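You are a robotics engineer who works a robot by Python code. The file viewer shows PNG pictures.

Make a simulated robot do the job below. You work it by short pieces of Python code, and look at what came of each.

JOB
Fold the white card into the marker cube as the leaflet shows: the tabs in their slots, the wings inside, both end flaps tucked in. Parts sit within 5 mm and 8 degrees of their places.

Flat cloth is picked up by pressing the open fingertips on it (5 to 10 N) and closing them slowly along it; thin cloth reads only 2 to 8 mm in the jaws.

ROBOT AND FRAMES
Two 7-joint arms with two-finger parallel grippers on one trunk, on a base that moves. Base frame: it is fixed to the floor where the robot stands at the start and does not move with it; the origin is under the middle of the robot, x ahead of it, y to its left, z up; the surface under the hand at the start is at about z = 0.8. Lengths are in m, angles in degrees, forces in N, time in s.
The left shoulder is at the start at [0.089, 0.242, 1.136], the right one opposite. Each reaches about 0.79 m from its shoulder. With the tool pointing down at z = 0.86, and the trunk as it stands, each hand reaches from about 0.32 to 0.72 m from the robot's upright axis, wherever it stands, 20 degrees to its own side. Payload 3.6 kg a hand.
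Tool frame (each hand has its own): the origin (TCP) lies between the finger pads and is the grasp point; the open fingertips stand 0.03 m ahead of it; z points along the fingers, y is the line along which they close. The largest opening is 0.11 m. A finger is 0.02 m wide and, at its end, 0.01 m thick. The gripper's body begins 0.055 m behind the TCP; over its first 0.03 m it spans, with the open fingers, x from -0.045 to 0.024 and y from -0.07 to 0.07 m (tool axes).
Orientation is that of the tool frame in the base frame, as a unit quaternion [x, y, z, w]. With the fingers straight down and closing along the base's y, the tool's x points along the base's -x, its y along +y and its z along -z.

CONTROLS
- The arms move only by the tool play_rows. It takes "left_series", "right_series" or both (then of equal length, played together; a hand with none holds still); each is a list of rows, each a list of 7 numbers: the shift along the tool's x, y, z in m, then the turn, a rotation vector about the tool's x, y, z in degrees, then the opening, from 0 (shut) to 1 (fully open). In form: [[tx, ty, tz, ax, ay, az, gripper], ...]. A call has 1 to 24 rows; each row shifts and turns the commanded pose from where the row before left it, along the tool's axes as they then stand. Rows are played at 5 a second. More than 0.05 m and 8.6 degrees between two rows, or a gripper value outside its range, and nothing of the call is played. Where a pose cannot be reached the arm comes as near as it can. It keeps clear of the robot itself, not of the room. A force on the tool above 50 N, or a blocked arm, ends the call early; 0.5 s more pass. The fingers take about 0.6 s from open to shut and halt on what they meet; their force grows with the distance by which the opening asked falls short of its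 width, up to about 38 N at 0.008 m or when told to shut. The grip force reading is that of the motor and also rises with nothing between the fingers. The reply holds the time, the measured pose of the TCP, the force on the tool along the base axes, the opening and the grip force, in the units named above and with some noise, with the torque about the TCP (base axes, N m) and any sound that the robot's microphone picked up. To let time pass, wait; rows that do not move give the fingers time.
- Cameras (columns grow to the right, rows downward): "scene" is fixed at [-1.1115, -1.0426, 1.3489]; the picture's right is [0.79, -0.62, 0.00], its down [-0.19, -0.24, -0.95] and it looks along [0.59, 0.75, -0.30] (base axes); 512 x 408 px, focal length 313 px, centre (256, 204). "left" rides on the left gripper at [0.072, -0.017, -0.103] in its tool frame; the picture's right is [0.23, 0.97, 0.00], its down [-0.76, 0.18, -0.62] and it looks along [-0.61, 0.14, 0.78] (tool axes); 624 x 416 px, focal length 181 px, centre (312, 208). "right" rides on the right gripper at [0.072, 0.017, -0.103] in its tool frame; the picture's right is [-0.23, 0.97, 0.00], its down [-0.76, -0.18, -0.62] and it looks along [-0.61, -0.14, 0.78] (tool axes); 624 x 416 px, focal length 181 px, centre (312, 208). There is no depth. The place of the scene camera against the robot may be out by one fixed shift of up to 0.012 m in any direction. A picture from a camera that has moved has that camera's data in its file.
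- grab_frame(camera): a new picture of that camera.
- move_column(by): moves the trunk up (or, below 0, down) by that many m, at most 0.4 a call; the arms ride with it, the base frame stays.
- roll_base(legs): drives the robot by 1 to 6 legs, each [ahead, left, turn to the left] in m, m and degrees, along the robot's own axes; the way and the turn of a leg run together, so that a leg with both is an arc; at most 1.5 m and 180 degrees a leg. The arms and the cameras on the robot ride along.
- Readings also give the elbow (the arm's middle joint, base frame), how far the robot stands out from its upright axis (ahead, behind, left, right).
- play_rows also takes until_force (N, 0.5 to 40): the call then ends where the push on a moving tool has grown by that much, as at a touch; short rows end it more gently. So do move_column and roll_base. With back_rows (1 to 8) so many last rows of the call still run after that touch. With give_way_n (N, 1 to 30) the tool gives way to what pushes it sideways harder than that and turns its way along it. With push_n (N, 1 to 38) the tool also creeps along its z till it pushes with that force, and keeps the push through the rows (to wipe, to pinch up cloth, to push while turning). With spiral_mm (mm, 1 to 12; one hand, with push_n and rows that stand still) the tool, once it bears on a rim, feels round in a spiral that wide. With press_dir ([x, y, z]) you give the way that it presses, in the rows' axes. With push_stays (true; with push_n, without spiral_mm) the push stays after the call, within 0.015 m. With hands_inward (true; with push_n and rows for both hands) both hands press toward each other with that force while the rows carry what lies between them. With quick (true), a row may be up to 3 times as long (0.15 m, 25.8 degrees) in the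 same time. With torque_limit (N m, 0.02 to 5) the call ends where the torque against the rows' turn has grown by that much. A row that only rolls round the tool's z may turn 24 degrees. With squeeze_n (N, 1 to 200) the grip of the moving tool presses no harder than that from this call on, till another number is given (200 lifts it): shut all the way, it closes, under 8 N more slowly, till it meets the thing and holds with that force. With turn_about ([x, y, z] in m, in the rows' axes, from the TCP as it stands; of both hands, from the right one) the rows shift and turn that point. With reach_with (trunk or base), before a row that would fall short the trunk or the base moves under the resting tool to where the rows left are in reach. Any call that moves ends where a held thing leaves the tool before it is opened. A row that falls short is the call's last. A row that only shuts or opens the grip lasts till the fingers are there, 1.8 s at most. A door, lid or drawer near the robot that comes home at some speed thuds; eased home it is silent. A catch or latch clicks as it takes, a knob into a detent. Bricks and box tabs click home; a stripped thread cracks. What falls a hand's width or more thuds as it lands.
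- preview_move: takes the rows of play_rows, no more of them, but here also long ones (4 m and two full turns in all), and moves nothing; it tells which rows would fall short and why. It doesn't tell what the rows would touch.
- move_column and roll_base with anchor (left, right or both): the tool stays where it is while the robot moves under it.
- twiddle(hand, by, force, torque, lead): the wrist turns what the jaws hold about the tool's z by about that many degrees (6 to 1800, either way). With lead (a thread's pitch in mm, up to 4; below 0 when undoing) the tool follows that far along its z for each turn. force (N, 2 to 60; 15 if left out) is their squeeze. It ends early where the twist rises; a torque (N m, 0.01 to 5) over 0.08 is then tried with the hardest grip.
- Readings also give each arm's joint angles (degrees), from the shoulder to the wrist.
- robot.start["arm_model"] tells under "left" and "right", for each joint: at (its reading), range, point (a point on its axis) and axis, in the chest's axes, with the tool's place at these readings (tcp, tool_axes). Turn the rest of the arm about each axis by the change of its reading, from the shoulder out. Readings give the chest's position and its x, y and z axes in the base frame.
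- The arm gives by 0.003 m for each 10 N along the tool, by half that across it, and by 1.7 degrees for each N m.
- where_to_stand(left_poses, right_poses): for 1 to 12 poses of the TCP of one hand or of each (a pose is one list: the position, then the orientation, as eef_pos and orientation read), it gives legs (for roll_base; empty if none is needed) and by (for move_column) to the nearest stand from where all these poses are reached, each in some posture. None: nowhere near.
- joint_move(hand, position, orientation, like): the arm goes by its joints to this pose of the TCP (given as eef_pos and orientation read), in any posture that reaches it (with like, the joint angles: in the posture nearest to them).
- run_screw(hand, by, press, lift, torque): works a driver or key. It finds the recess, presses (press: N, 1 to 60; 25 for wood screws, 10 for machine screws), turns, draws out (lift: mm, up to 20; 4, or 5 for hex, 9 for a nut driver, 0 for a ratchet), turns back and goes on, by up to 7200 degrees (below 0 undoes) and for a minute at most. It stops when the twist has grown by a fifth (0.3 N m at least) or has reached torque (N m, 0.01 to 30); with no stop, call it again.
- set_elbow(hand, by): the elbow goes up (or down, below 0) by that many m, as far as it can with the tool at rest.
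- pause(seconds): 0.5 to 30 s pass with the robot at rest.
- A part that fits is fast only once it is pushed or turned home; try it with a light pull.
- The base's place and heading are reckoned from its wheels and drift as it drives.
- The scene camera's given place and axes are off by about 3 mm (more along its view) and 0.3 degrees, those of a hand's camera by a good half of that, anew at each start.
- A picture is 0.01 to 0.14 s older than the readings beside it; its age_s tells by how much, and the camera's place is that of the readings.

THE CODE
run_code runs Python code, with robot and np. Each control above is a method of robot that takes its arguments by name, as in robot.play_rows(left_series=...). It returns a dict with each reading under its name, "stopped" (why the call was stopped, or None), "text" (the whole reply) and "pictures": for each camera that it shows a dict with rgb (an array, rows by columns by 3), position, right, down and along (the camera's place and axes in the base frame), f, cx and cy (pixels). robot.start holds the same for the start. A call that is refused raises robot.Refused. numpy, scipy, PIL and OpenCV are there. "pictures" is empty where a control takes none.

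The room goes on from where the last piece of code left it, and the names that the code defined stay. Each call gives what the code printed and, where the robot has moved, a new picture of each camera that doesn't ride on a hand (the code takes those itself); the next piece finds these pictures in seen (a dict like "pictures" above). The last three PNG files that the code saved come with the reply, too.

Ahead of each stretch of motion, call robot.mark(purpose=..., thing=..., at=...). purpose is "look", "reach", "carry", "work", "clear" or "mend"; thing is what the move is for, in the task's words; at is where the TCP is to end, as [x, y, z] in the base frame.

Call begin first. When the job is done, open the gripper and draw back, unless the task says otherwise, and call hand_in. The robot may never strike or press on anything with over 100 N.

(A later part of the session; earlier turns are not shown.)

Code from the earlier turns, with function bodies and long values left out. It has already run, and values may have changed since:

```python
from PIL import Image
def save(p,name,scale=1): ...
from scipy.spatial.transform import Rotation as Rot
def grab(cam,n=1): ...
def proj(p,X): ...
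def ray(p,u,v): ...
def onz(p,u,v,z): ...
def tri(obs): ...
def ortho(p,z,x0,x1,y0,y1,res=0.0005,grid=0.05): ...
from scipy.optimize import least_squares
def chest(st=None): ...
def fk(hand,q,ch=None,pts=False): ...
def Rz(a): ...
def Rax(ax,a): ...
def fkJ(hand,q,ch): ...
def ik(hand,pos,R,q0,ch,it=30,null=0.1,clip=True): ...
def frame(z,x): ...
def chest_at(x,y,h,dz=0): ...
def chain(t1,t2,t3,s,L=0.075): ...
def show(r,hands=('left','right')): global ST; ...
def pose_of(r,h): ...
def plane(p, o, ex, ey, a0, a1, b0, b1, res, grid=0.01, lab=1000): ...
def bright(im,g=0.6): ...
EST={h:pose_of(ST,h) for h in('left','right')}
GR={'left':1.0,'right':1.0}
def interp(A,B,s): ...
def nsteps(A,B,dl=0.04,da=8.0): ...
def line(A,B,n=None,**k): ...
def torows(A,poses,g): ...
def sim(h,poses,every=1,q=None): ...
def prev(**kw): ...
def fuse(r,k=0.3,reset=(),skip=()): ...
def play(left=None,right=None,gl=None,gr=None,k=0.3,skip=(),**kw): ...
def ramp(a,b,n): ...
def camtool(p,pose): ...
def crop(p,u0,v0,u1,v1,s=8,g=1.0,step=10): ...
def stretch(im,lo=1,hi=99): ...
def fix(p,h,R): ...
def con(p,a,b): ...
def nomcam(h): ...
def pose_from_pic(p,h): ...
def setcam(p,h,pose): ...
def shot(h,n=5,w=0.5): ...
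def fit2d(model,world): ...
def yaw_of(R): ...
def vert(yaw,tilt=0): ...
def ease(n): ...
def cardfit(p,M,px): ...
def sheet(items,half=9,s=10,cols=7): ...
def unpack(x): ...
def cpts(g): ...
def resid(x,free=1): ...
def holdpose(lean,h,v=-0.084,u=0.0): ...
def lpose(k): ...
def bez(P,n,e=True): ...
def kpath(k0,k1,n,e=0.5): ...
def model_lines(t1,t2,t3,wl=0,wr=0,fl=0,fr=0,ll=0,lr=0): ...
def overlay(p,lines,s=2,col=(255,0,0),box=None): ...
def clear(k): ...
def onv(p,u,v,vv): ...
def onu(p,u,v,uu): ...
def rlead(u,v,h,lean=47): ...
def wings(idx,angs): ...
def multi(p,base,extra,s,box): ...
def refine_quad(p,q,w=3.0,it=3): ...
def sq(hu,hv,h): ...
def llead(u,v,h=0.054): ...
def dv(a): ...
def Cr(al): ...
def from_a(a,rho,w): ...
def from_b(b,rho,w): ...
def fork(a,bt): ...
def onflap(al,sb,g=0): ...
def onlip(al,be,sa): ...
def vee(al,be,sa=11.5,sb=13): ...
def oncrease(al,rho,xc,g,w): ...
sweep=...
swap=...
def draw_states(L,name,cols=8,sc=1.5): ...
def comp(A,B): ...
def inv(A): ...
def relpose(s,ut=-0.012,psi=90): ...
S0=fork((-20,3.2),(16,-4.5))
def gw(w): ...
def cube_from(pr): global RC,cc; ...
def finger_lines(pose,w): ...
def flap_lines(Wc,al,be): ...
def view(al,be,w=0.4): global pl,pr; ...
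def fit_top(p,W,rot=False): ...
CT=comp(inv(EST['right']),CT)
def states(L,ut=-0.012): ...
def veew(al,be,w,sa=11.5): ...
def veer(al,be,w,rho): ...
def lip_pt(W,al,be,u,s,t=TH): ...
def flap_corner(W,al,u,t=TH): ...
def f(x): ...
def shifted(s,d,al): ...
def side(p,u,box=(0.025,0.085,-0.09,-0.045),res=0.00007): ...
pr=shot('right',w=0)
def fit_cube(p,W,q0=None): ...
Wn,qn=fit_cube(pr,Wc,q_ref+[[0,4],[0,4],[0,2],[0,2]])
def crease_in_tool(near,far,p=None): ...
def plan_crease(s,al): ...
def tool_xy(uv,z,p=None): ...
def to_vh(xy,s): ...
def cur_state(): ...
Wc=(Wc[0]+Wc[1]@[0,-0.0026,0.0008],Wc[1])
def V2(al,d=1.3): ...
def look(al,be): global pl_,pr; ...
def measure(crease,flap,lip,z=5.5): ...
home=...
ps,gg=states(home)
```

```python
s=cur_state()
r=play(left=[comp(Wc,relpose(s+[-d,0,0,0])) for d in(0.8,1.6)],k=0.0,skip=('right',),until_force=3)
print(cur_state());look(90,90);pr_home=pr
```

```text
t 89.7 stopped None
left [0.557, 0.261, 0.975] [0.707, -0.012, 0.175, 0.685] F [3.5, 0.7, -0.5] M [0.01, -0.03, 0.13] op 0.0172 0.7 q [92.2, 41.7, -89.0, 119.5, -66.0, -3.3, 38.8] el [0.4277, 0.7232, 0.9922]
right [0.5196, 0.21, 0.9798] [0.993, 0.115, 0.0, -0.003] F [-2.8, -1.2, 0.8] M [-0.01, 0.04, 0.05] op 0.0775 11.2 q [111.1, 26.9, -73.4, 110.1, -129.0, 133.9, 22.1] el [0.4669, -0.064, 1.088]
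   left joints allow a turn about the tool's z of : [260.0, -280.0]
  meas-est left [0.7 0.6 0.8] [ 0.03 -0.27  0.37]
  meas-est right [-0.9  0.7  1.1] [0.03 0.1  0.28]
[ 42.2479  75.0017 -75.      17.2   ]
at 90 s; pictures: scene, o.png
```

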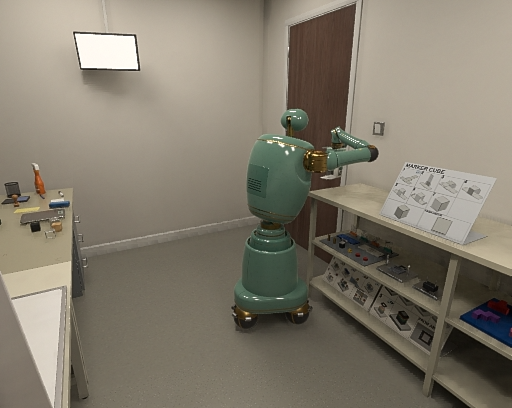

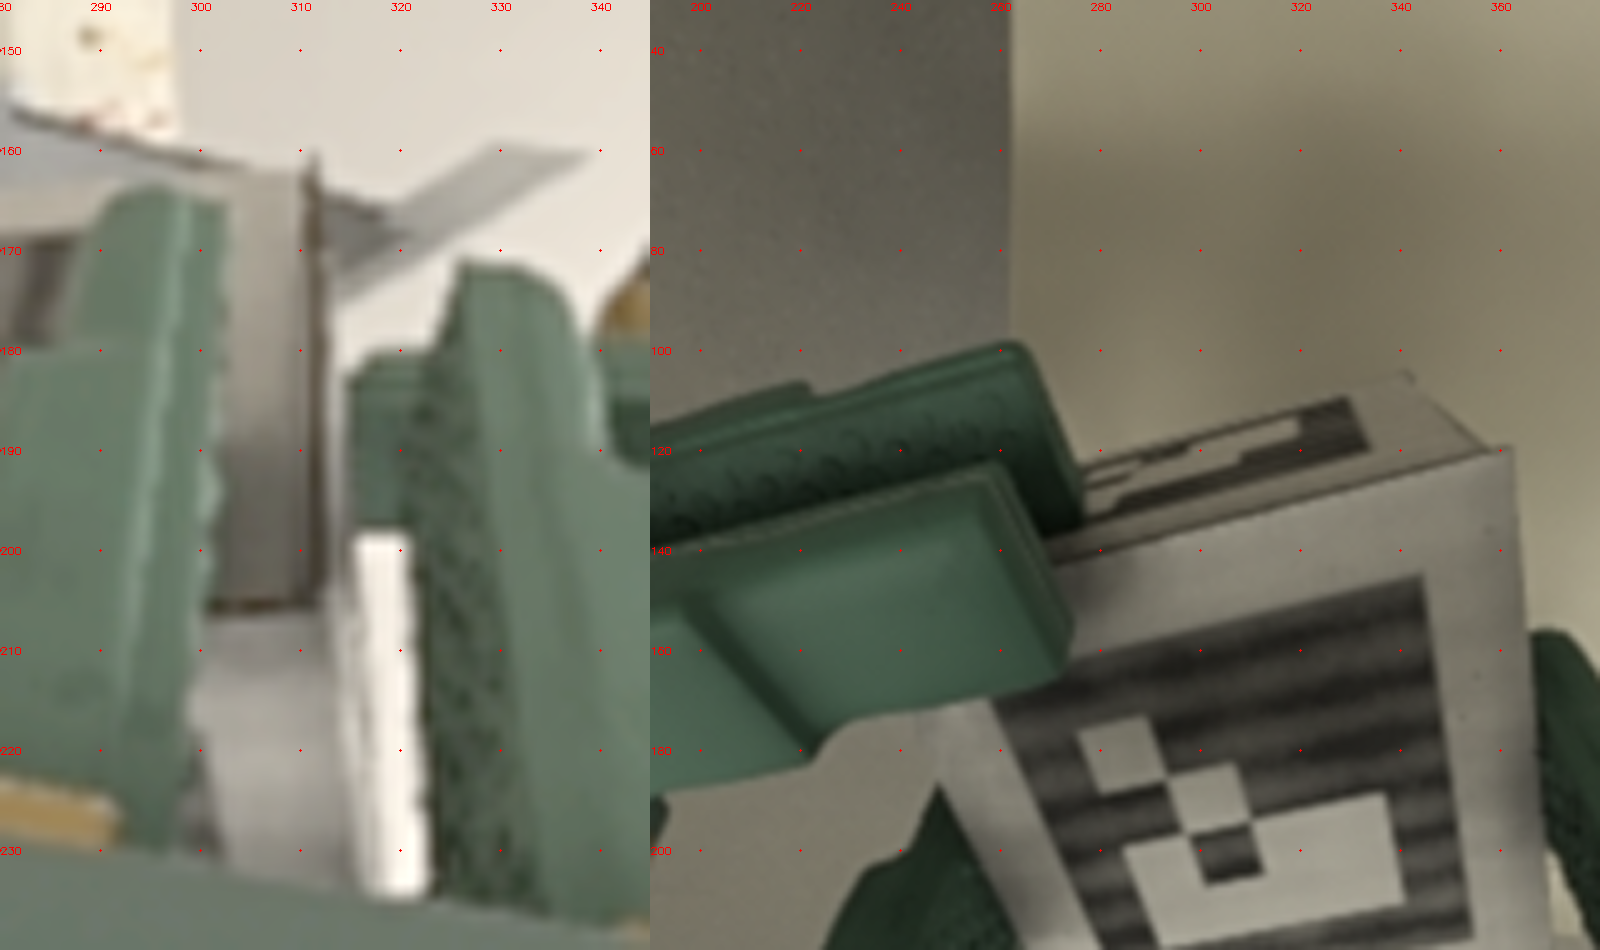

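```python
s=cur_state()
ps=[comp(Wc,relpose(s+[d,-e,f,0],u)) for d,e,f,u in((4,0,0,-0.012),(12,0,0,-0.016),(22,3,3,-0.028),(32,10,7,-0.045))]
robot.mark(purpose='clear',thing='first end flap',at=[float(v) for v in ps[-1][0]])
r=play(left=ps,k=0.3)
pr=shot('right');pl=shot('left')
Image.fromarray(np.hstack([crop(p,220,80,380,200,4,1,20) for p in(pr_home,pr)])).save('o.png');Image.fromarray(crop(pl,200,120,420,280,5,0.8,20)).save('l.png')
```

```text
t 91.0 stopped None
left [0.5791, 0.2992, 0.9623] [0.704, -0.056, 0.211, 0.675] F [0.2, -0.1, 0.2] M [0.04, 0.0, 0.01] op 0.0167 0.0 q [69.6, 42.6, -62.4, 115.3, -69.2, 19.9, 14.8] el [0.3899, 0.7266, 0.92]
right [0.5206, 0.2088, 0.9788] [0.994, 0.112, 0.002, -0.003] F [-0.8, -0.3, -0.2] M [0.02, 0.02, -0.01] op 0.0775 11.0 q [110.9, 26.9, -73.5, 110.0, -129.2, 133.7, 22.2] el [0.4669, -0.064, 1.088]
   left joints allow a turn about the tool's z of : [190.0, -290.0]
  meas-est left [-1.  -0.5 -1.9] [-0.14  0.09 -0.17]
  meas-est right [ 0.1 -0.5  0.1] [ 0.05 -0.13 -0.07]
at 91 s; pictures: scene, o.png, l.png
```

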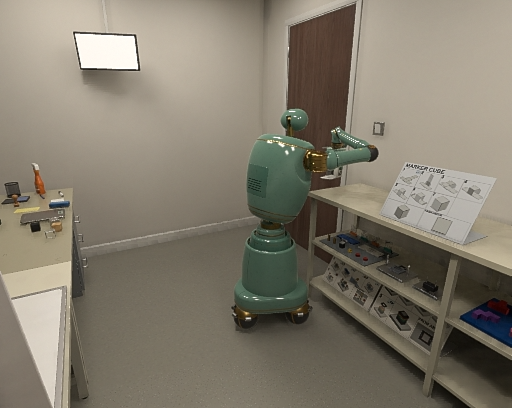

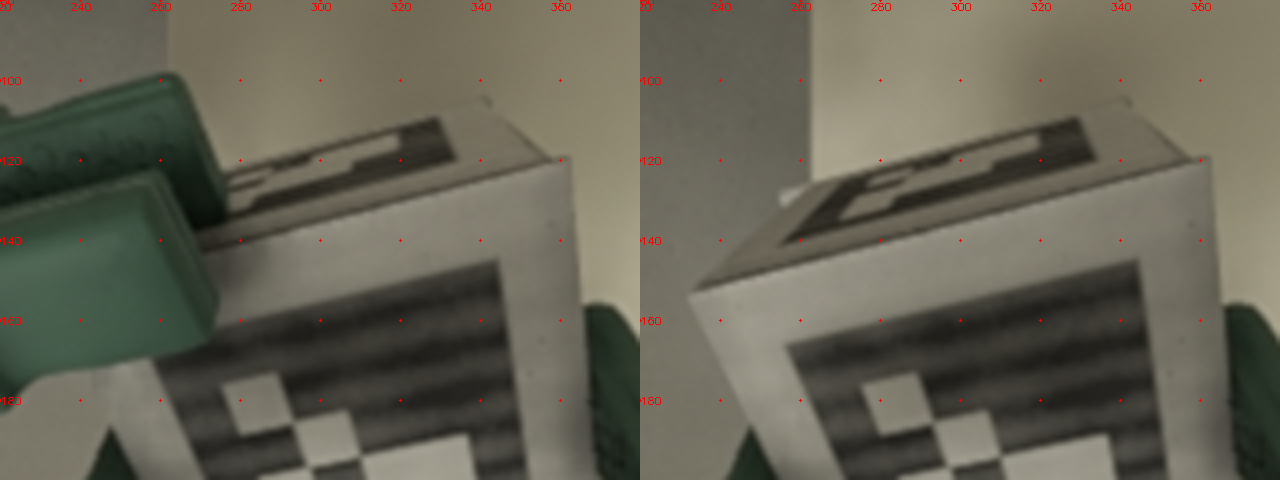

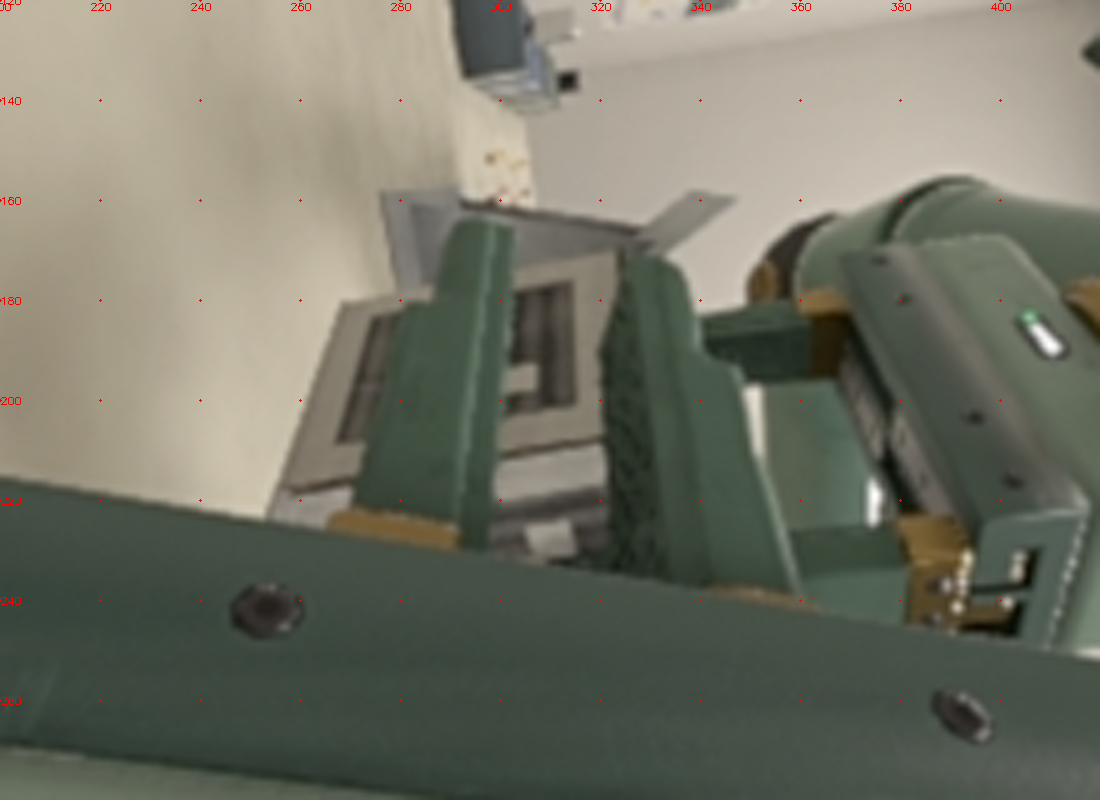

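```python
EST['right']=pr['pose'];EST['left']=pl['pose']
W0=comp(EST['right'],CT)
q=refine_quad(pr,qn,w=2.0)
def pose_(x):
    R=W0[1]@Rot.from_rotvec(x[3:]).as_matrix();return W0[0]+W0[1]@(x[:3]+[0,0,0.0765])-R@[0,0,0.0765],R
def f(x):
    P=pose_(x);pts=np.vstack([sq(0.0267,0.0267,0.0765),[[-0.0448,0.0377,0],[0.0375,0.0377,0]]])
    return np.r_[((proj(pr,P[0]+pts@P[1].T)-np.vstack([q,[[254.5,128],[342.5,104]]]))/0.4).ravel(),x[3]/0.3,x[4:]/0.01]
s=least_squares(f,np.zeros(6));print(s.x[:3]*1000,np.degrees(s.x[3:]),s.cost)
Wa=pose_(s.x);CT=comp(inv(EST['right']),Wa)
W2=(np.array([0.525,0.21,0.90]),Rz(-77))
N=23;psr=[];prof=np.cumsum(np.r_[5,np.full(20,8.25),6.5,3.5]);prof/=prof[-1]
for s_ in prof:
    Wi=interp(Wa,W2,s_);psr.append(comp((Wi[0],Rz(180*s_)@Wi[1]),inv(CT)))
T=comp(W2,relpose(S0,-0.052))
psl=[]
for s_ in ease(10):
    P=interp(EST['left'],T,s_);psl.append((P[0]+W2[1]@[-0.015*np.sin(np.pi*s_),0,0],P[1]))
psl+=[T]*(N-10);gg=np.r_[ramp(gw(17.2),gw(S0[3]),4),[gw(S0[3])]*(N-4)]
t=robot.preview_move(left_series=torows(EST['left'],psl,gg),right_series=torows(EST['right'],psr,0))['text'];print(t)
if t.startswith('every'):
    robot.mark(purpose='carry',thing='marker cube: turn its second end flap to the left hand',at=[float(v) for v in psr[-1][0]])
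    r=play(left=psl,right=psr,gl=gg,gr=0.0)
    pr=shot('right');pl=shot('left');EST['right']=pr['pose'];EST['left']=pl['pose']
    Wc=comp(comp(EST['right'],CT),(np.zeros(3),Rz(180)))
    overlay(pl,flap_lines(Wc,0,0),6,box=(260,105,450,275)).save('l.png');overlay(pr,flap_lines(Wc,0,0),4,box=(180,40,420,260)).save('r.png')
```

```text
[ 246.7681  131.2273 -156.424 ] [68.3308 -4.9654 -1.3539] 71443.3908436312
right hand would fall short: row 4, 5, 6, 7, 8, 9, 10, 11, 12, 13, 14, 15, 16, 17, 18, 19, 20, 21, 22, 23 (row 4: the arm is stretched; short by 0.004 m and 0.0 degrees; no clear posture reaches the last pose from here; with reach_with the robot looks for a place from which the rows are in reach)
at 91 s; pictures: scene
```

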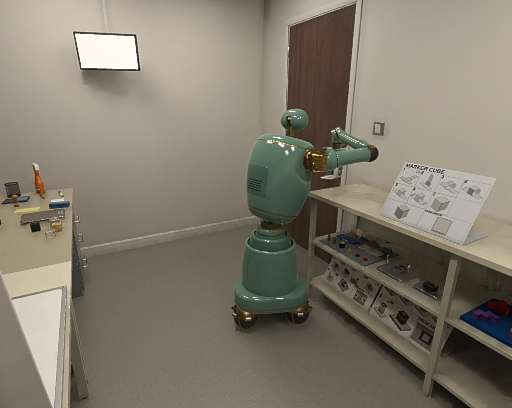

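```python
W0=Wc
s=least_squares(f,np.zeros(6));print(s.x[:3]*1000,np.degrees(s.x[3:]),s.cost)
Wa=pose_(s.x);CT=comp(inv(EST['right']),Wa);print(CT,Wa[0])
psr=[]
for s_ in prof:
    Wi=interp(Wa,W2,s_);psr.append(comp((Wi[0],Rz(180*s_)@Wi[1]),inv(CT)))
rows=np.array(torows(EST['right'],psr,0));print(np.linalg.norm(rows[:,:3],axis=1).max(),np.linalg.norm(rows[:,3:6],axis=1).max(),psr[-1])
rows=np.array(torows(EST['left'],psl,0));print(np.linalg.norm(rows[:,:3],axis=1).max(),np.linalg.norm(rows[:,3:6],axis=1).max(),psl[-1][0])
t=robot.preview_move(left_series=torows(EST['left'],psl,gg),right_series=torows(EST['right'],psr,0))['text'];print(t)
```

```text
[-0.05    0.652   2.0691] [-3.16    0.753   0.5654] 2.2227126819993464
(array([ 0.0002, -0.0004,  0.0774]), array([[ 0.0104,  0.9983,  0.0581],
       [ 0.9999, -0.0109,  0.0083],
       [ 0.0089,  0.0581, -0.9983]])) [0.5209 0.2102 0.9013]
0.0007038581960739927 8.226072641866955 (array([0.5296, 0.2108, 0.9773]), array([[-0.975 , -0.2143, -0.0586],
       [-0.2145,  0.9767, -0.0044],
       [ 0.0581,  0.0083, -0.9983]]))
0.011141256646332143 3.4136111606334607 [0.6125 0.3144 0.8993]
every row is in reach
at 91 s; pictures: scene
```

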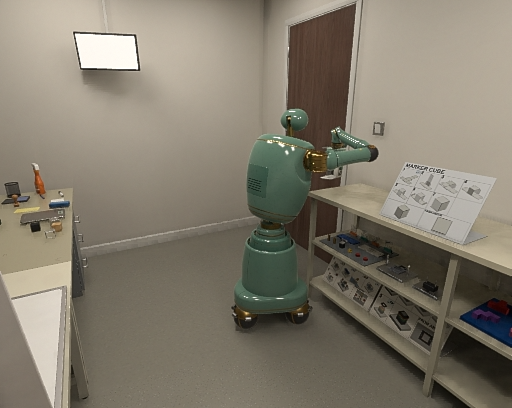

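```python
x=s.x.copy();x[3]=np.radians(-2.2);x[4]=np.radians(0.2);x[1]-=0.0008
Wa=pose_(x);CT=comp(inv(EST['right']),Wa)
psr=[]
for s_ in prof:
    Wi=interp(Wa,W2,s_);psr.append(comp((Wi[0],Rz(180*s_)@Wi[1]),inv(CT)))
robot.mark(purpose='carry',thing='marker cube: turn its second end flap to the left hand',at=[float(v) for v in psr[-1][0]])
r=play(left=psl,right=psr,gl=gg,gr=0.0)
pr=shot('right');pl=shot('left',10);EST['right']=pr['pose'];EST['left']=pl['pose']
Wc=comp(comp(EST['right'],CT),(np.zeros(3),Rz(180)))
overlay(pl,flap_lines(Wc,0,0),6,box=(260,105,450,275)).save('l.png');overlay(pr,flap_lines(Wc,0,0),4,box=(180,40,420,260)).save('r.png')
Image.fromarray(crop(pl,280,110,450,270,7,0.8)).save('o.png')
```

```text
t 95.9 stopped None
left [0.6134, 0.3144, 0.8997] [0.68, -0.195, 0.342, 0.619] F [-0.2, 0.3, -0.2] M [-0.02, -0.06, 0.0] op 0.031 0.0 q [56.1, 35.7, -50.3, 102.8, -67.0, 34.6, -30.4] el [0.3682, 0.6995, 0.8625]
right [0.5286, 0.2117, 0.9792] [-0.108, 0.994, -0.003, -0.02] F [-0.5, -0.1, 0.0] M [0.04, 0.0, 0.01] op 0.0776 10.9 q [126.4, 27.0, -92.8, 106.1, -106.1, 112.6, -150.8] el [0.4509, -0.0626, 1.1521]
   left joints allow a turn about the tool's z of : [140.0, -310.0]
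   right joints allow a turn about the tool's z of : [350.0, -20.0]
  meas-est left [0.9 0.  0.4] [-0.01  0.1  -0.08]
  meas-est right [-0.2  1.1  1.8] [-0.01 -0.06  0.01]
at 96 s; pictures: scene, l.png, r.png, o.png
```

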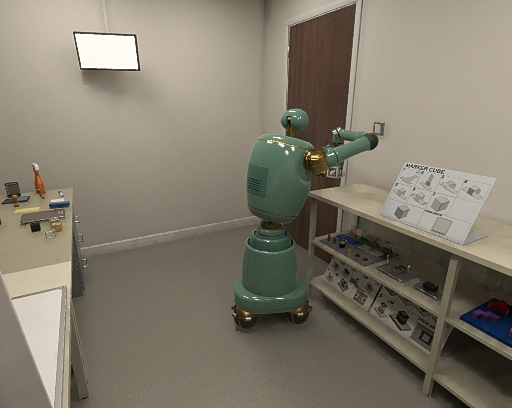

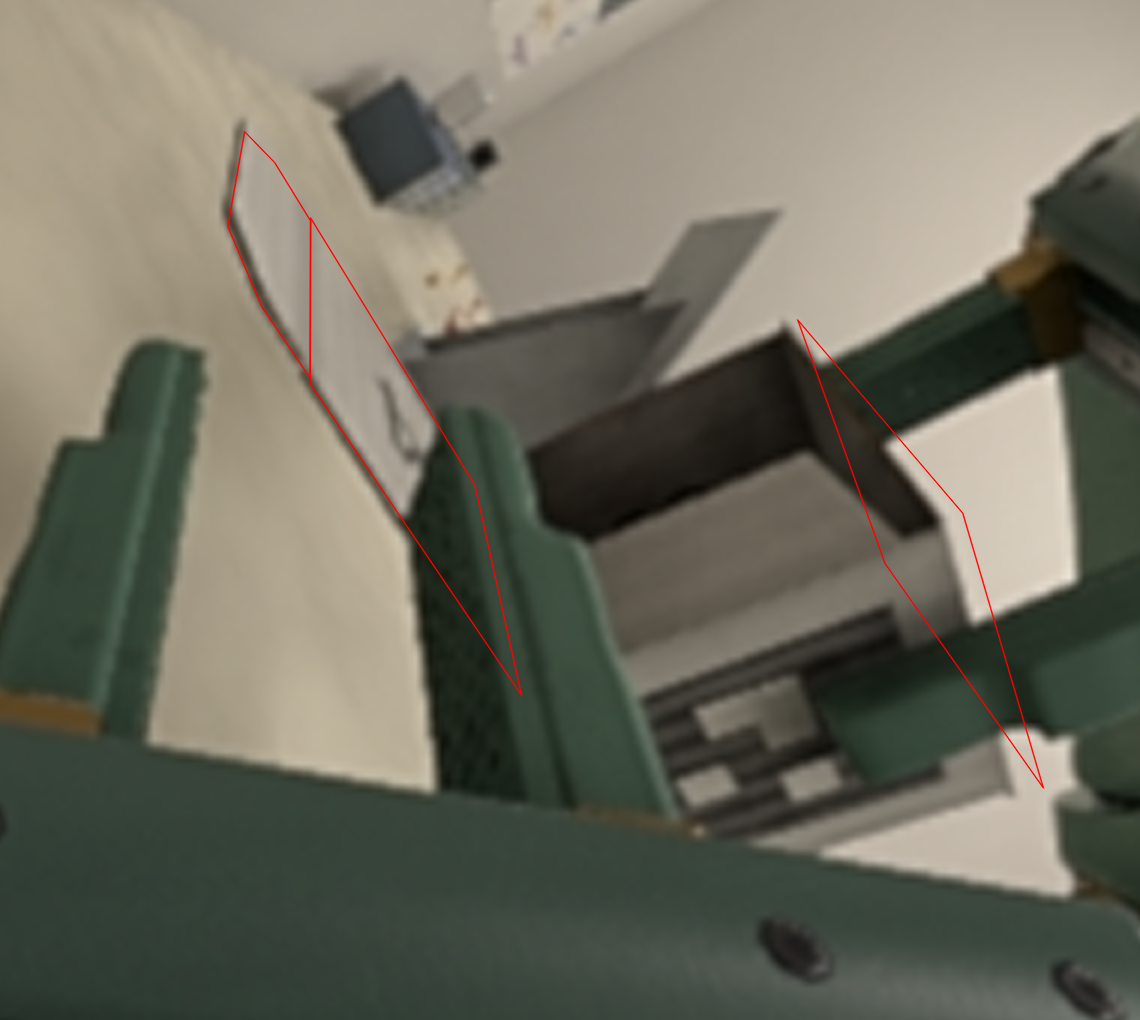

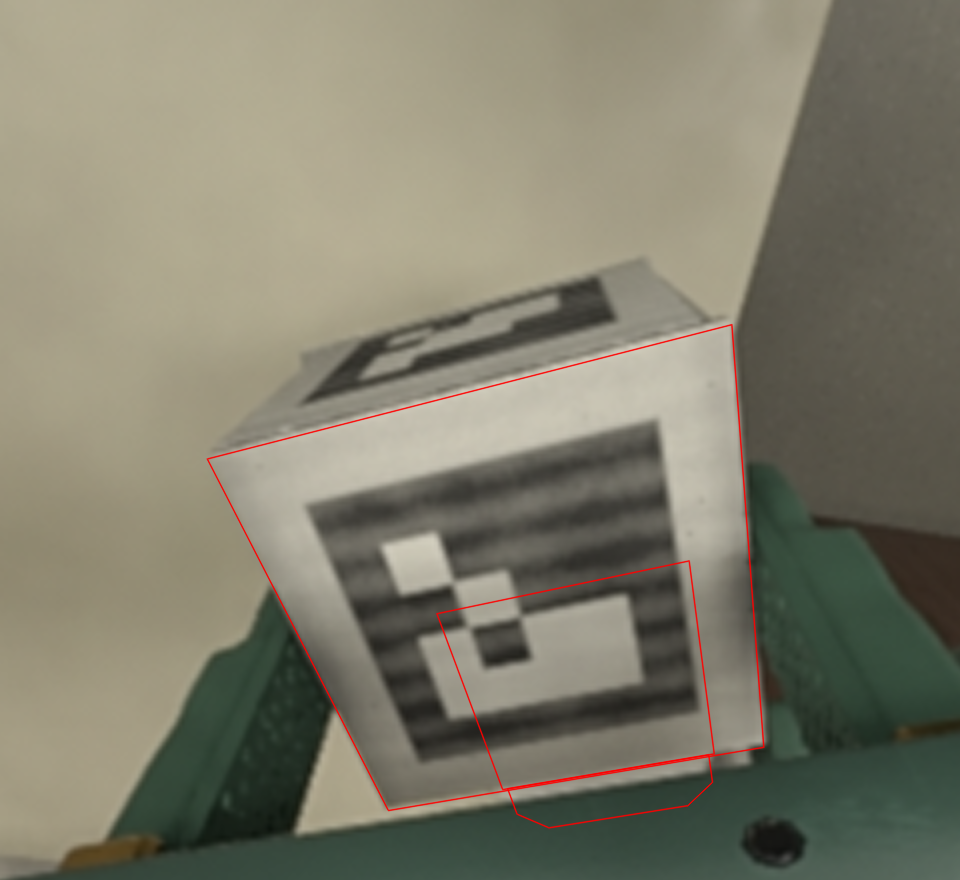

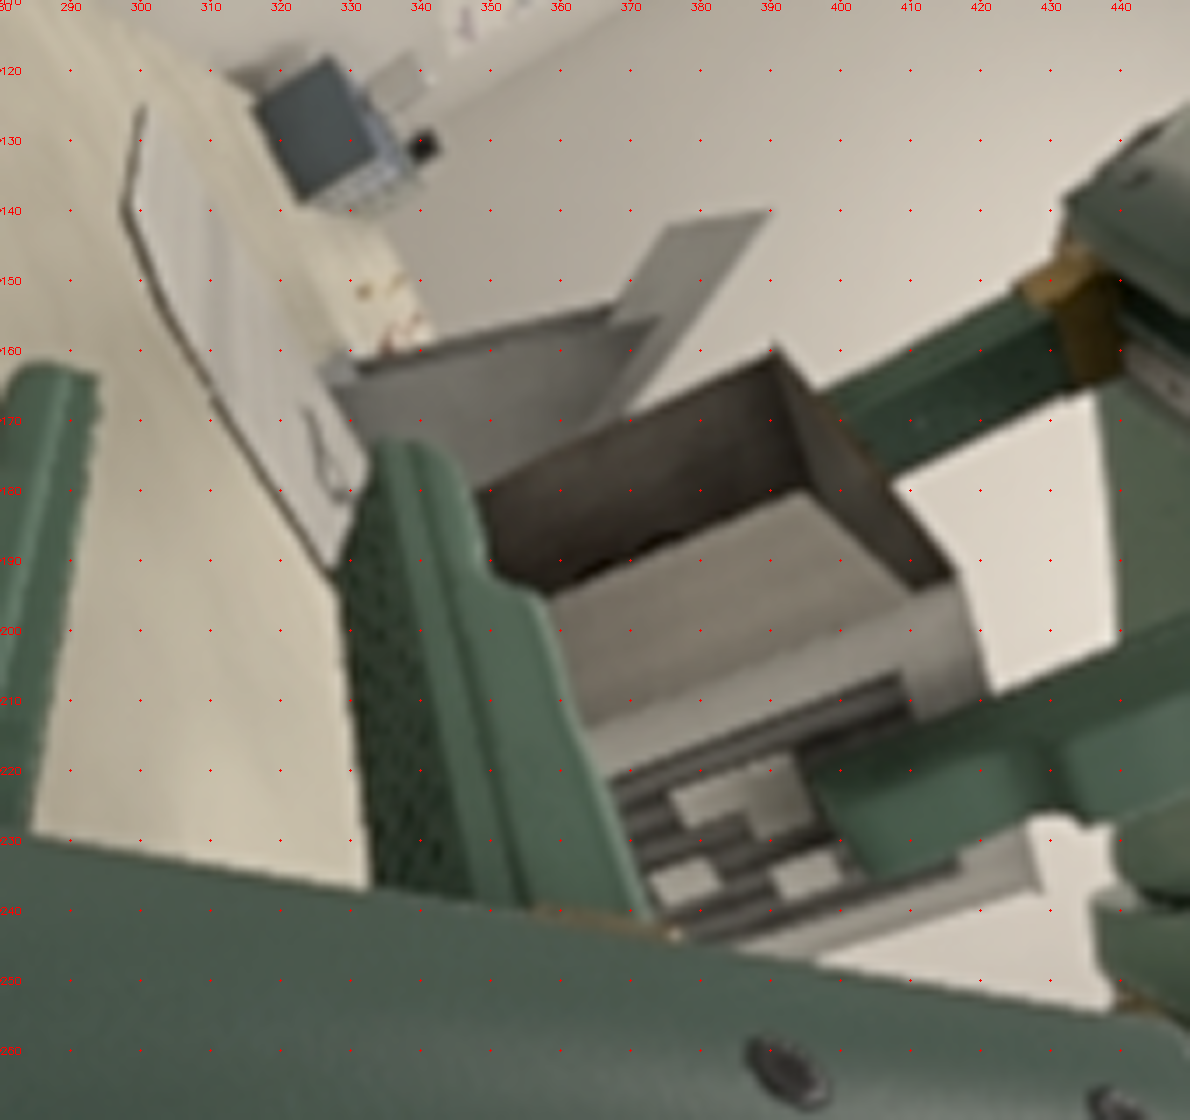

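```python
W0=Wc
obs=np.array([(390.8,159),(416.7,191.5),(428.7,237),(310.8,166.3),(297.8,139.3),(300.7,124.8)])
def f(x):
    P=pose_(x[:6]);pts=[P[0]+P[1]@p for p in([0.0375,0.0377,0.0762],[-0.0375,0.0377,0.0762],[-0.038,-0.0372,0.076])]+[flap_corner(P,x[6],-36.3,0.5),lip_pt(P,x[6],x[7],-25,22.5,0.7),lip_pt(P,x[6],x[7],25,22.5,0.7)]
    return np.r_[((proj(pl,pts)-obs)/0.5).ravel(),x[3]/0.03,x[4:6]/0.008,x[0]/0.0012,x[6]/1.5,x[7]/2]
s=least_squares(f,np.zeros(8),x_scale='jac');print(s.x[:3]*1000,np.degrees(s.x[3:6]),s.x[6:],s.cost,s.fun[:12].round(1))
Wfit=pose_(s.x[:6]);print('base shift',Wc[1].T@(Wfit[0]-Wc[0])*1000)
Image.fromarray(np.vstack([crop(p,225,95,370,160,8,1,10) for p in(pr_home,pr)])).save('o.png');pr_t96=pr
```

```text
[ 1.1387 -0.3683 -3.5129] [ 1.6758 -0.1231 -0.0719] [ 0.841  -0.0346] 2.43082420477599 [-0.5  0.1  0.2 -0.7  0.3  0.9 -0.1  0.1 -0.   0.7  0.1 -0.8]
base shift [ 1.3044  1.8687 -3.48  ]
at 96 s; pictures: o.png
```

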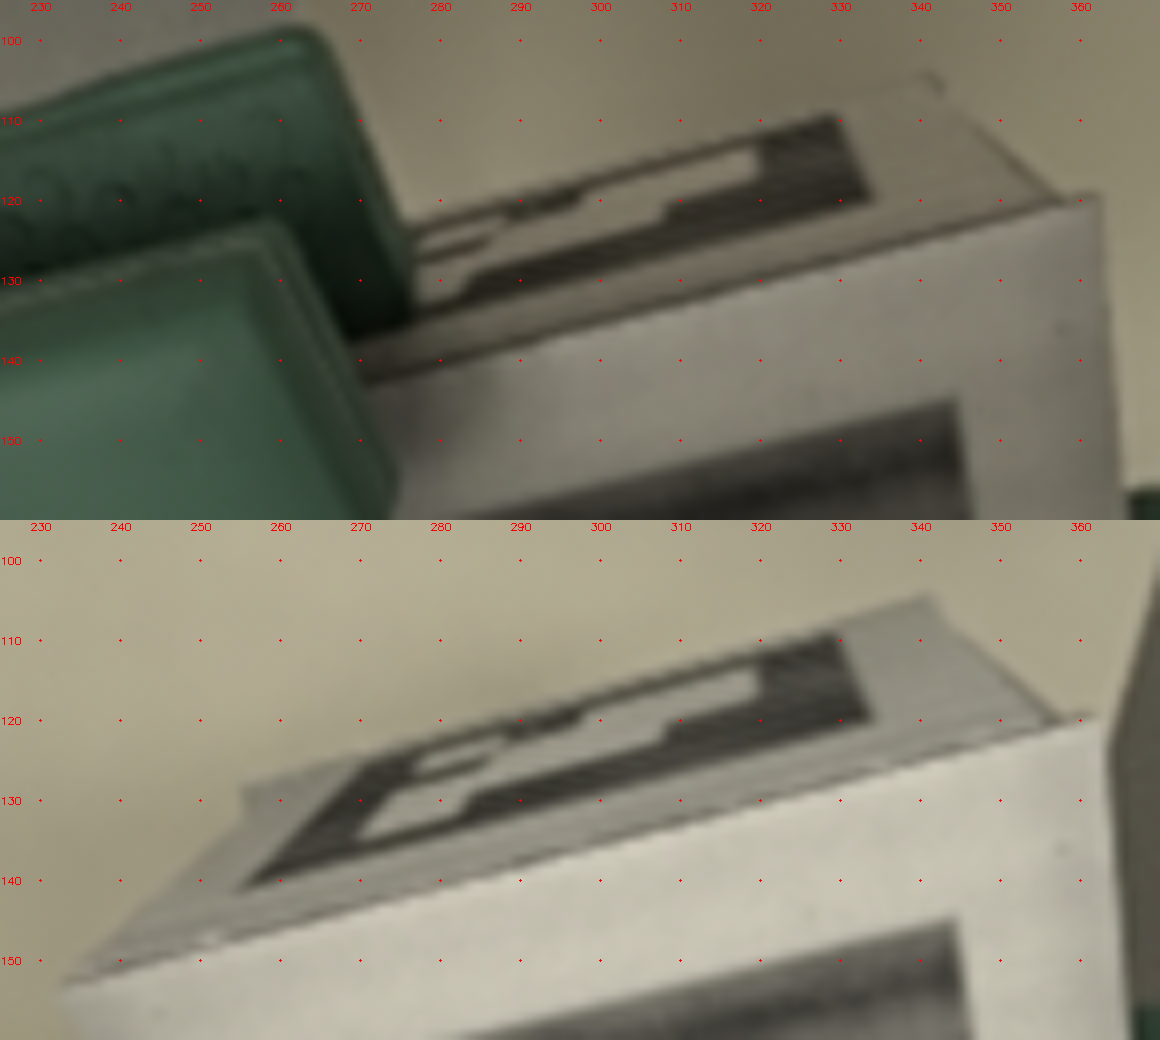

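```python
Wc=Wfit
ins=[comp(Wc,relpose(S0+[0,0.8,0,0],u)) for u in(-0.044,-0.033,-0.022)]+[comp(Wc,relpose(0.55*S0+0.45*sweep[0][0],-0.015))]
ps,gg=states(sweep)
robot.mark(purpose='work',thing='second end flap: fold its lip up',at=[float(v) for v in ps[-1][0]])
r=play(left=ins+ps,gl=[gw(S0[3])]*4+gg,k=0.0,skip=('right',))
pl=shot('left',w=0);overlay(pl,flap_lines(Wc,0,104),5,box=(250,40,480,250)).save('l.png')
```

```text
t 98.6 stopped None
left [0.613, 0.2729, 0.9158] [0.484, -0.516, 0.613, 0.353] F [0.6, 0.4, 0.9] M [-0.02, -0.01, 0.01] op 0.0211 0.6 q [57.3, 29.1, -50.0, 103.1, -81.1, 33.2, -79.1] el [0.3796, 0.6689, 0.8558]
right [0.5269, 0.212, 0.9782] [-0.108, 0.994, -0.004, -0.021] F [-1.1, -0.8, -1.5] M [-0.06, 0.1, 0.01] op 0.0776 10.6 q [126.3, 27.0, -92.8, 106.2, -106.0, 112.7, -150.6] el [0.4509, -0.0626, 1.1521]
   left joints allow a turn about the tool's z of : [90.0, -360.0]
  meas-est left [ 0.5 -0.1  0.7] [ 0.19 -0.16  0.28]
  meas-est right [-1.7  0.3 -0. ] [-0.12  0.07 -0.01]
at 99 s; pictures: scene, l.png
```

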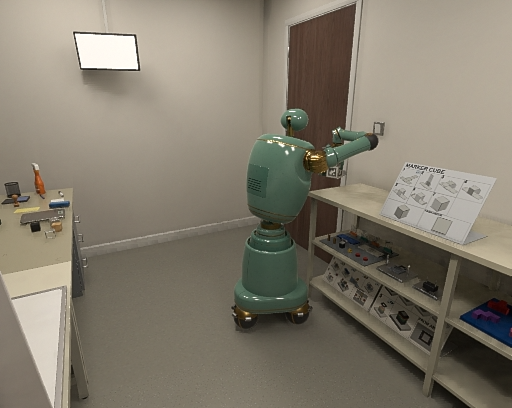

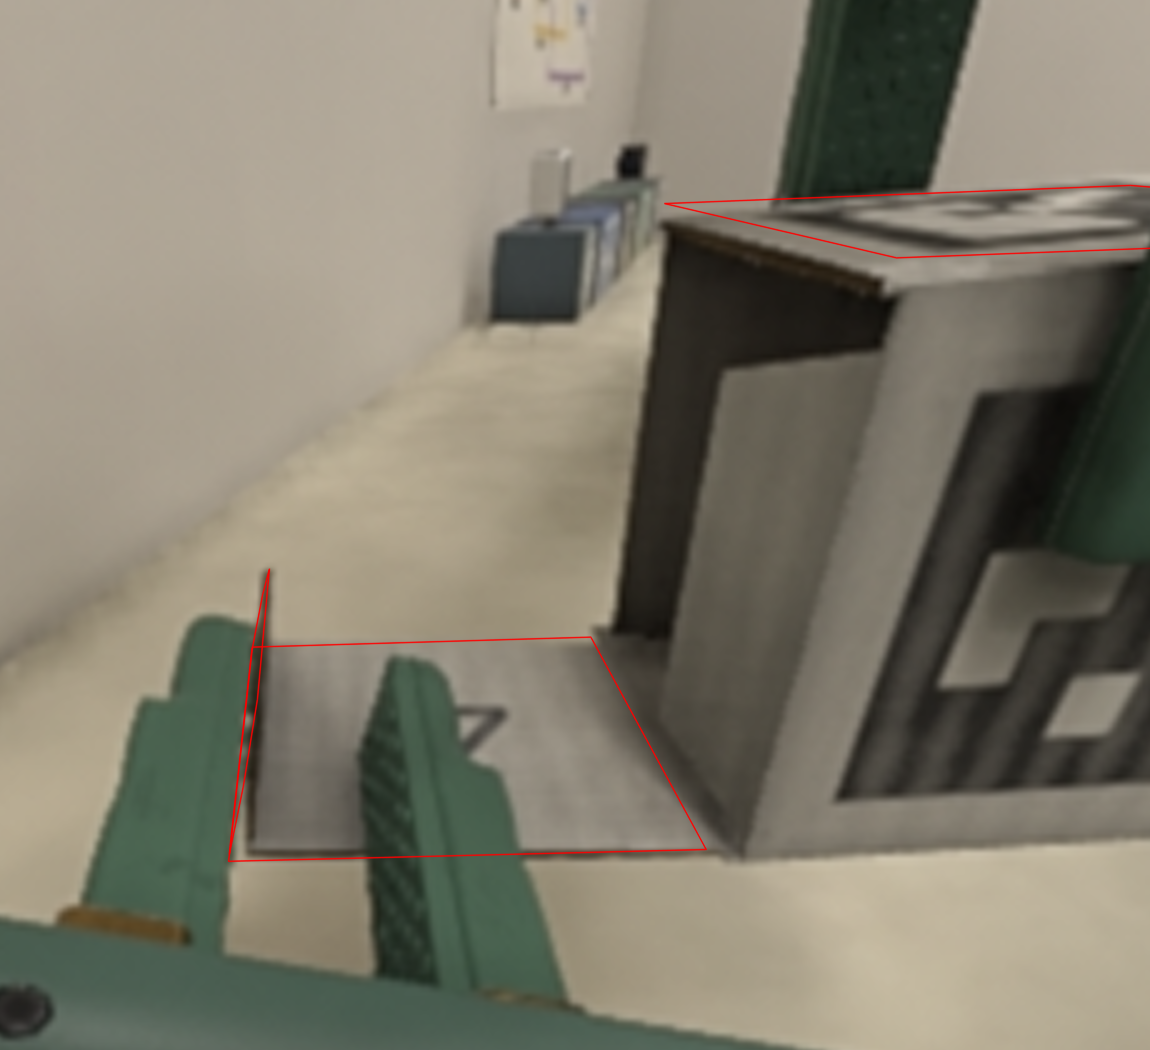

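```python
W0=Wc
obs=np.array([(665,221),(886,279),(745,857),(593,627),(253,850),(268,570)])/5+[250,40]
def f(x):
    P=pose_(x[:6]);pts=[P[0]+P[1]@p for p in([0.0375,0.0377,0.0765],[-0.0375,0.0377,0.0765],[-0.039,0.0355,0],[0.0448,0.0377,0])]+[flap_corner(P,x[6],-36.3,0.5),lip_pt(P,x[6],x[7],25,22.5,0.7)]
    return np.r_[((proj(pl,pts)-obs)/0.5).ravel(),x[3]/0.03,x[4:6]/0.008,x[0]/0.002]
s=least_squares(f,np.r_[np.zeros(7),100],x_scale='jac');print(s.x[:3]*1000,np.degrees(s.x[3:6]),s.x[6:],s.cost,s.fun[:12].round(1))
Wfit=pose_(s.x[:6]);print('hinge shift',Wc[1].T@(Wfit[0]+Wfit[1]@[0,0.0376,0]-Wc[0])*1000-[0,37.6,0])
pr=shot('right',w=1);print((refine_quad(pr,qn,2.0)-refine_quad(pr_t96,qn,2.0)).round(2).tolist(),(pr['pose'][0]-EST['right'][0])*1000,(pose_from_pic(grab('left'),'left')[0]-EST['left'][0])*1000)
```

```text
[ 3.3161 -1.8119 -1.4374] [-1.6529  0.5049 -0.1572] [ 2.7585 93.2497] 7.305625434503116 [-0.1  0.3  0.1 -0.4 -1.3  0.5  0.5 -0.5  0.8  1.7  0.  -1.8]
hinge shift [ 2.7374 -4.0333 -2.4876]
[[-0.2199999988079071, 0.6700000166893005], [0.30000001192092896, 1.0700000524520874], [-0.2199999988079071, -0.4000000059604645], [0.03999999910593033, -0.7200000286102295]] [-1.4987  0.1593 -0.0823] [-1.3117  1.494   1.4589]
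at 99 s; pictures: none, as the robot has not moved
```

```python
Wc=(Wfit[0]+Wfit[1]@[-0.0005,0.001,0.0005],Wfit[1])
r=play(right=[EST['right']],gr=0.0,k=0.0,squeeze_n=14)
ps,gg=states([sweep[-1]]+swap);gg[0]=gg[1]=GR['left'];gg[2]=gw(29);gg[3]=gw(37)
robot.mark(purpose='work',thing='second end flap: raise it and tuck its lip in',at=[float(v) for v in states(home)[0][-3][0]])
r=play(left=ps,gl=gg,k=0.0,skip=('right',))
pl=shot('left',8,w=0);overlay(pl,flap_lines(Wc,50,50),6,box=(200,130,380,250)).save('l.png')
pl_=setcam(pl,'left',(np.zeros(3),np.eye(3)));Image.fromarray(crop(con(pl_,0,200),280,145,345,240,10,0.6)).save('o.png')
pr=shot('right',w=1);print((refine_quad(pr,qn,2.0)-refine_quad(pr_t96,qn,2.0)).round(2).tolist())
```

```text
t 99.5 stopped None
left [0.613, 0.2728, 0.9158] [0.484, -0.515, 0.613, 0.353] F [0.9, 1.0, -0.1] M [-0.02, 0.0, 0.02] op 0.0211 0.4 q [57.3, 29.1, -49.9, 103.0, -81.0, 33.2, -79.0] el [0.3796, 0.6689, 0.8558]
right [0.5272, 0.2125, 0.9777] [-0.107, 0.994, -0.005, -0.024] F [-0.6, 0.0, -1.0] M [-0.06, 0.04, -0.06] op 0.0776 11.6 q [126.3, 26.8, -92.9, 105.8, -105.9, 112.9, -150.9] el [0.4522, -0.0614, 1.1528]
   left_mean force : [0.91, 0.24, 0.18]
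   right_mean force : [-1.11, -0.31, -0.64]
   right joints allow a turn about the tool's z of : [350.0, -20.0]
  meas-est left [ 0.5 -0.2  0.7] [ 0.12 -0.12  0.33]
  meas-est right [-1.4  0.8 -0.5] [-0.28  0.39 -0.13]
t 103.2 stopped None
left [0.6056, 0.2672, 0.9534] [0.687, 0.176, -0.017, 0.704] F [2.4, 0.9, 0.6] M [0.03, -0.05, 0.03] op 0.0299 5.8 q [74.4, 36.3, -67.7, 107.4, -65.1, 18.0, 48.8] el [0.414, 0.6974, 0.9205]
right [0.5283, 0.212, 0.9769] [-0.111, 0.994, -0.007, -0.022] F [-2.5, 0.4, -1.3] M [-0.08, 0.12, 0.02] op 0.0776 12.3 q [126.5, 26.9, -93.0, 106.2, -106.0, 112.8, -151.1] el [0.4513, -0.0637, 1.1531]
   left joints allow a turn about the tool's z of : [230.0, -250.0]
  meas-est left [ 1.7 -1.   0.5] [ 0.08 -0.19  0.18]
  meas-est right [-0.3  0.3 -1.3] [-0.47  0.14  0.34]
[[-0.47999998927116394, 1.3700000047683716], [0.8700000047683716, 2.180000066757202], [-0.5699999928474426, -0.7099999785423279], [0.15000000596046448, -1.649999976158142]]
at 103 s; pictures: scene, l.png, o.png
```

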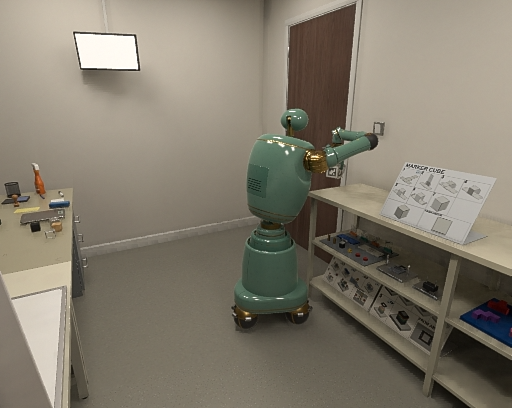

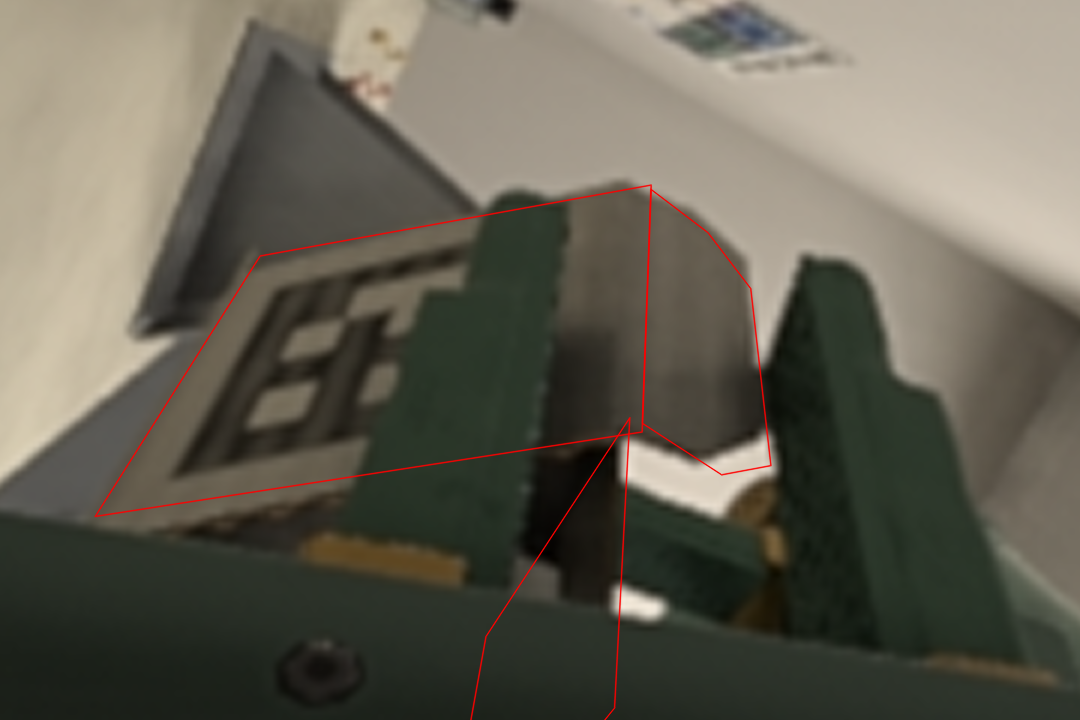

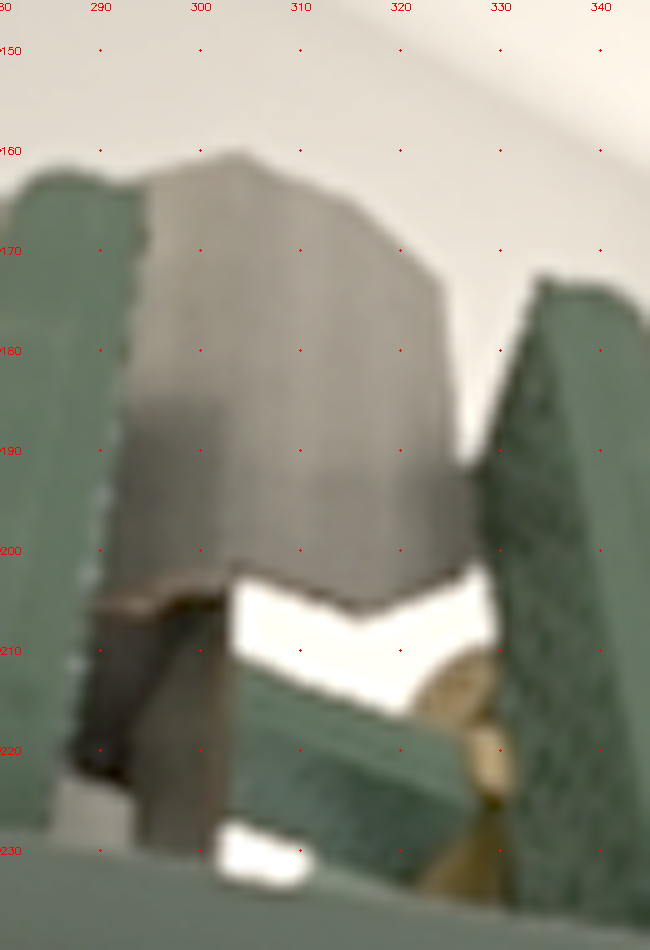

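```python
s0=cur_state();s1=from_b(onflap(50,15),-110,37)
robot.mark(purpose='mend',thing='second end flap: free its lip',at=[float(v) for v in comp(Wc,relpose(s1))[0]])
r=play(left=[comp(Wc,relpose(s0+(s1-s0)*t)) for t in(0.3,1)],gl=gw(37),k=0.3,skip=('right',))
pl=shot('left',10,w=0);overlay(pl,flap_lines(Wc,50,50),6,box=(200,130,380,250)).save('l.png')
pl_=setcam(pl,'left',(np.zeros(3),np.eye(3)));Image.fromarray(crop(con(pl_,0,200),205,145,345,240,10,0.6)).save('o.png')
pr=shot('right',w=1);print((refine_quad(pr,qn,2.0)-refine_quad(pr_t96,qn,2.0)).round(2).tolist())
Image.fromarray(np.vstack([crop(p,225,85,370,160,6,1,10) for p in(pr_t96,pr)])).save('r.png')
```

```text
t 104.2 stopped None
left [0.6051, 0.2683, 0.9556] [0.681, 0.2, -0.042, 0.704] F [0.2, 0.3, -0.7] M [0.04, -0.03, -0.02] op 0.0375 0.1 q [74.9, 36.4, -68.2, 107.4, -63.7, 17.8, 52.0] el [0.4145, 0.6989, 0.923]
right [0.5289, 0.2119, 0.9766] [-0.106, 0.994, -0.003, -0.018] F [0.3, 0.3, 0.5] M [0.01, 0.0, 0.01] op 0.0775 10.9 q [126.4, 27.0, -92.8, 106.2, -106.2, 112.6, -150.5] el [0.4485, -0.0629, 1.1513]
   left joints allow a turn about the tool's z of : [230.0, -240.0]
  meas-est left [ 0.3 -0.1  1.4] [ 0.04 -0.17  0.15]
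  meas-est right [ 0.3  0.2 -1.6] [ 0.02 -0.26 -0.24]
[[-0.6100000143051147, 1.5700000524520874], [0.9300000071525574, 2.4800000190734863], [-0.6299999952316284, -0.800000011920929], [0.20999999344348907, -1.899999976158142]]
at 104 s; pictures: scene, l.png, o.png, r.png
```

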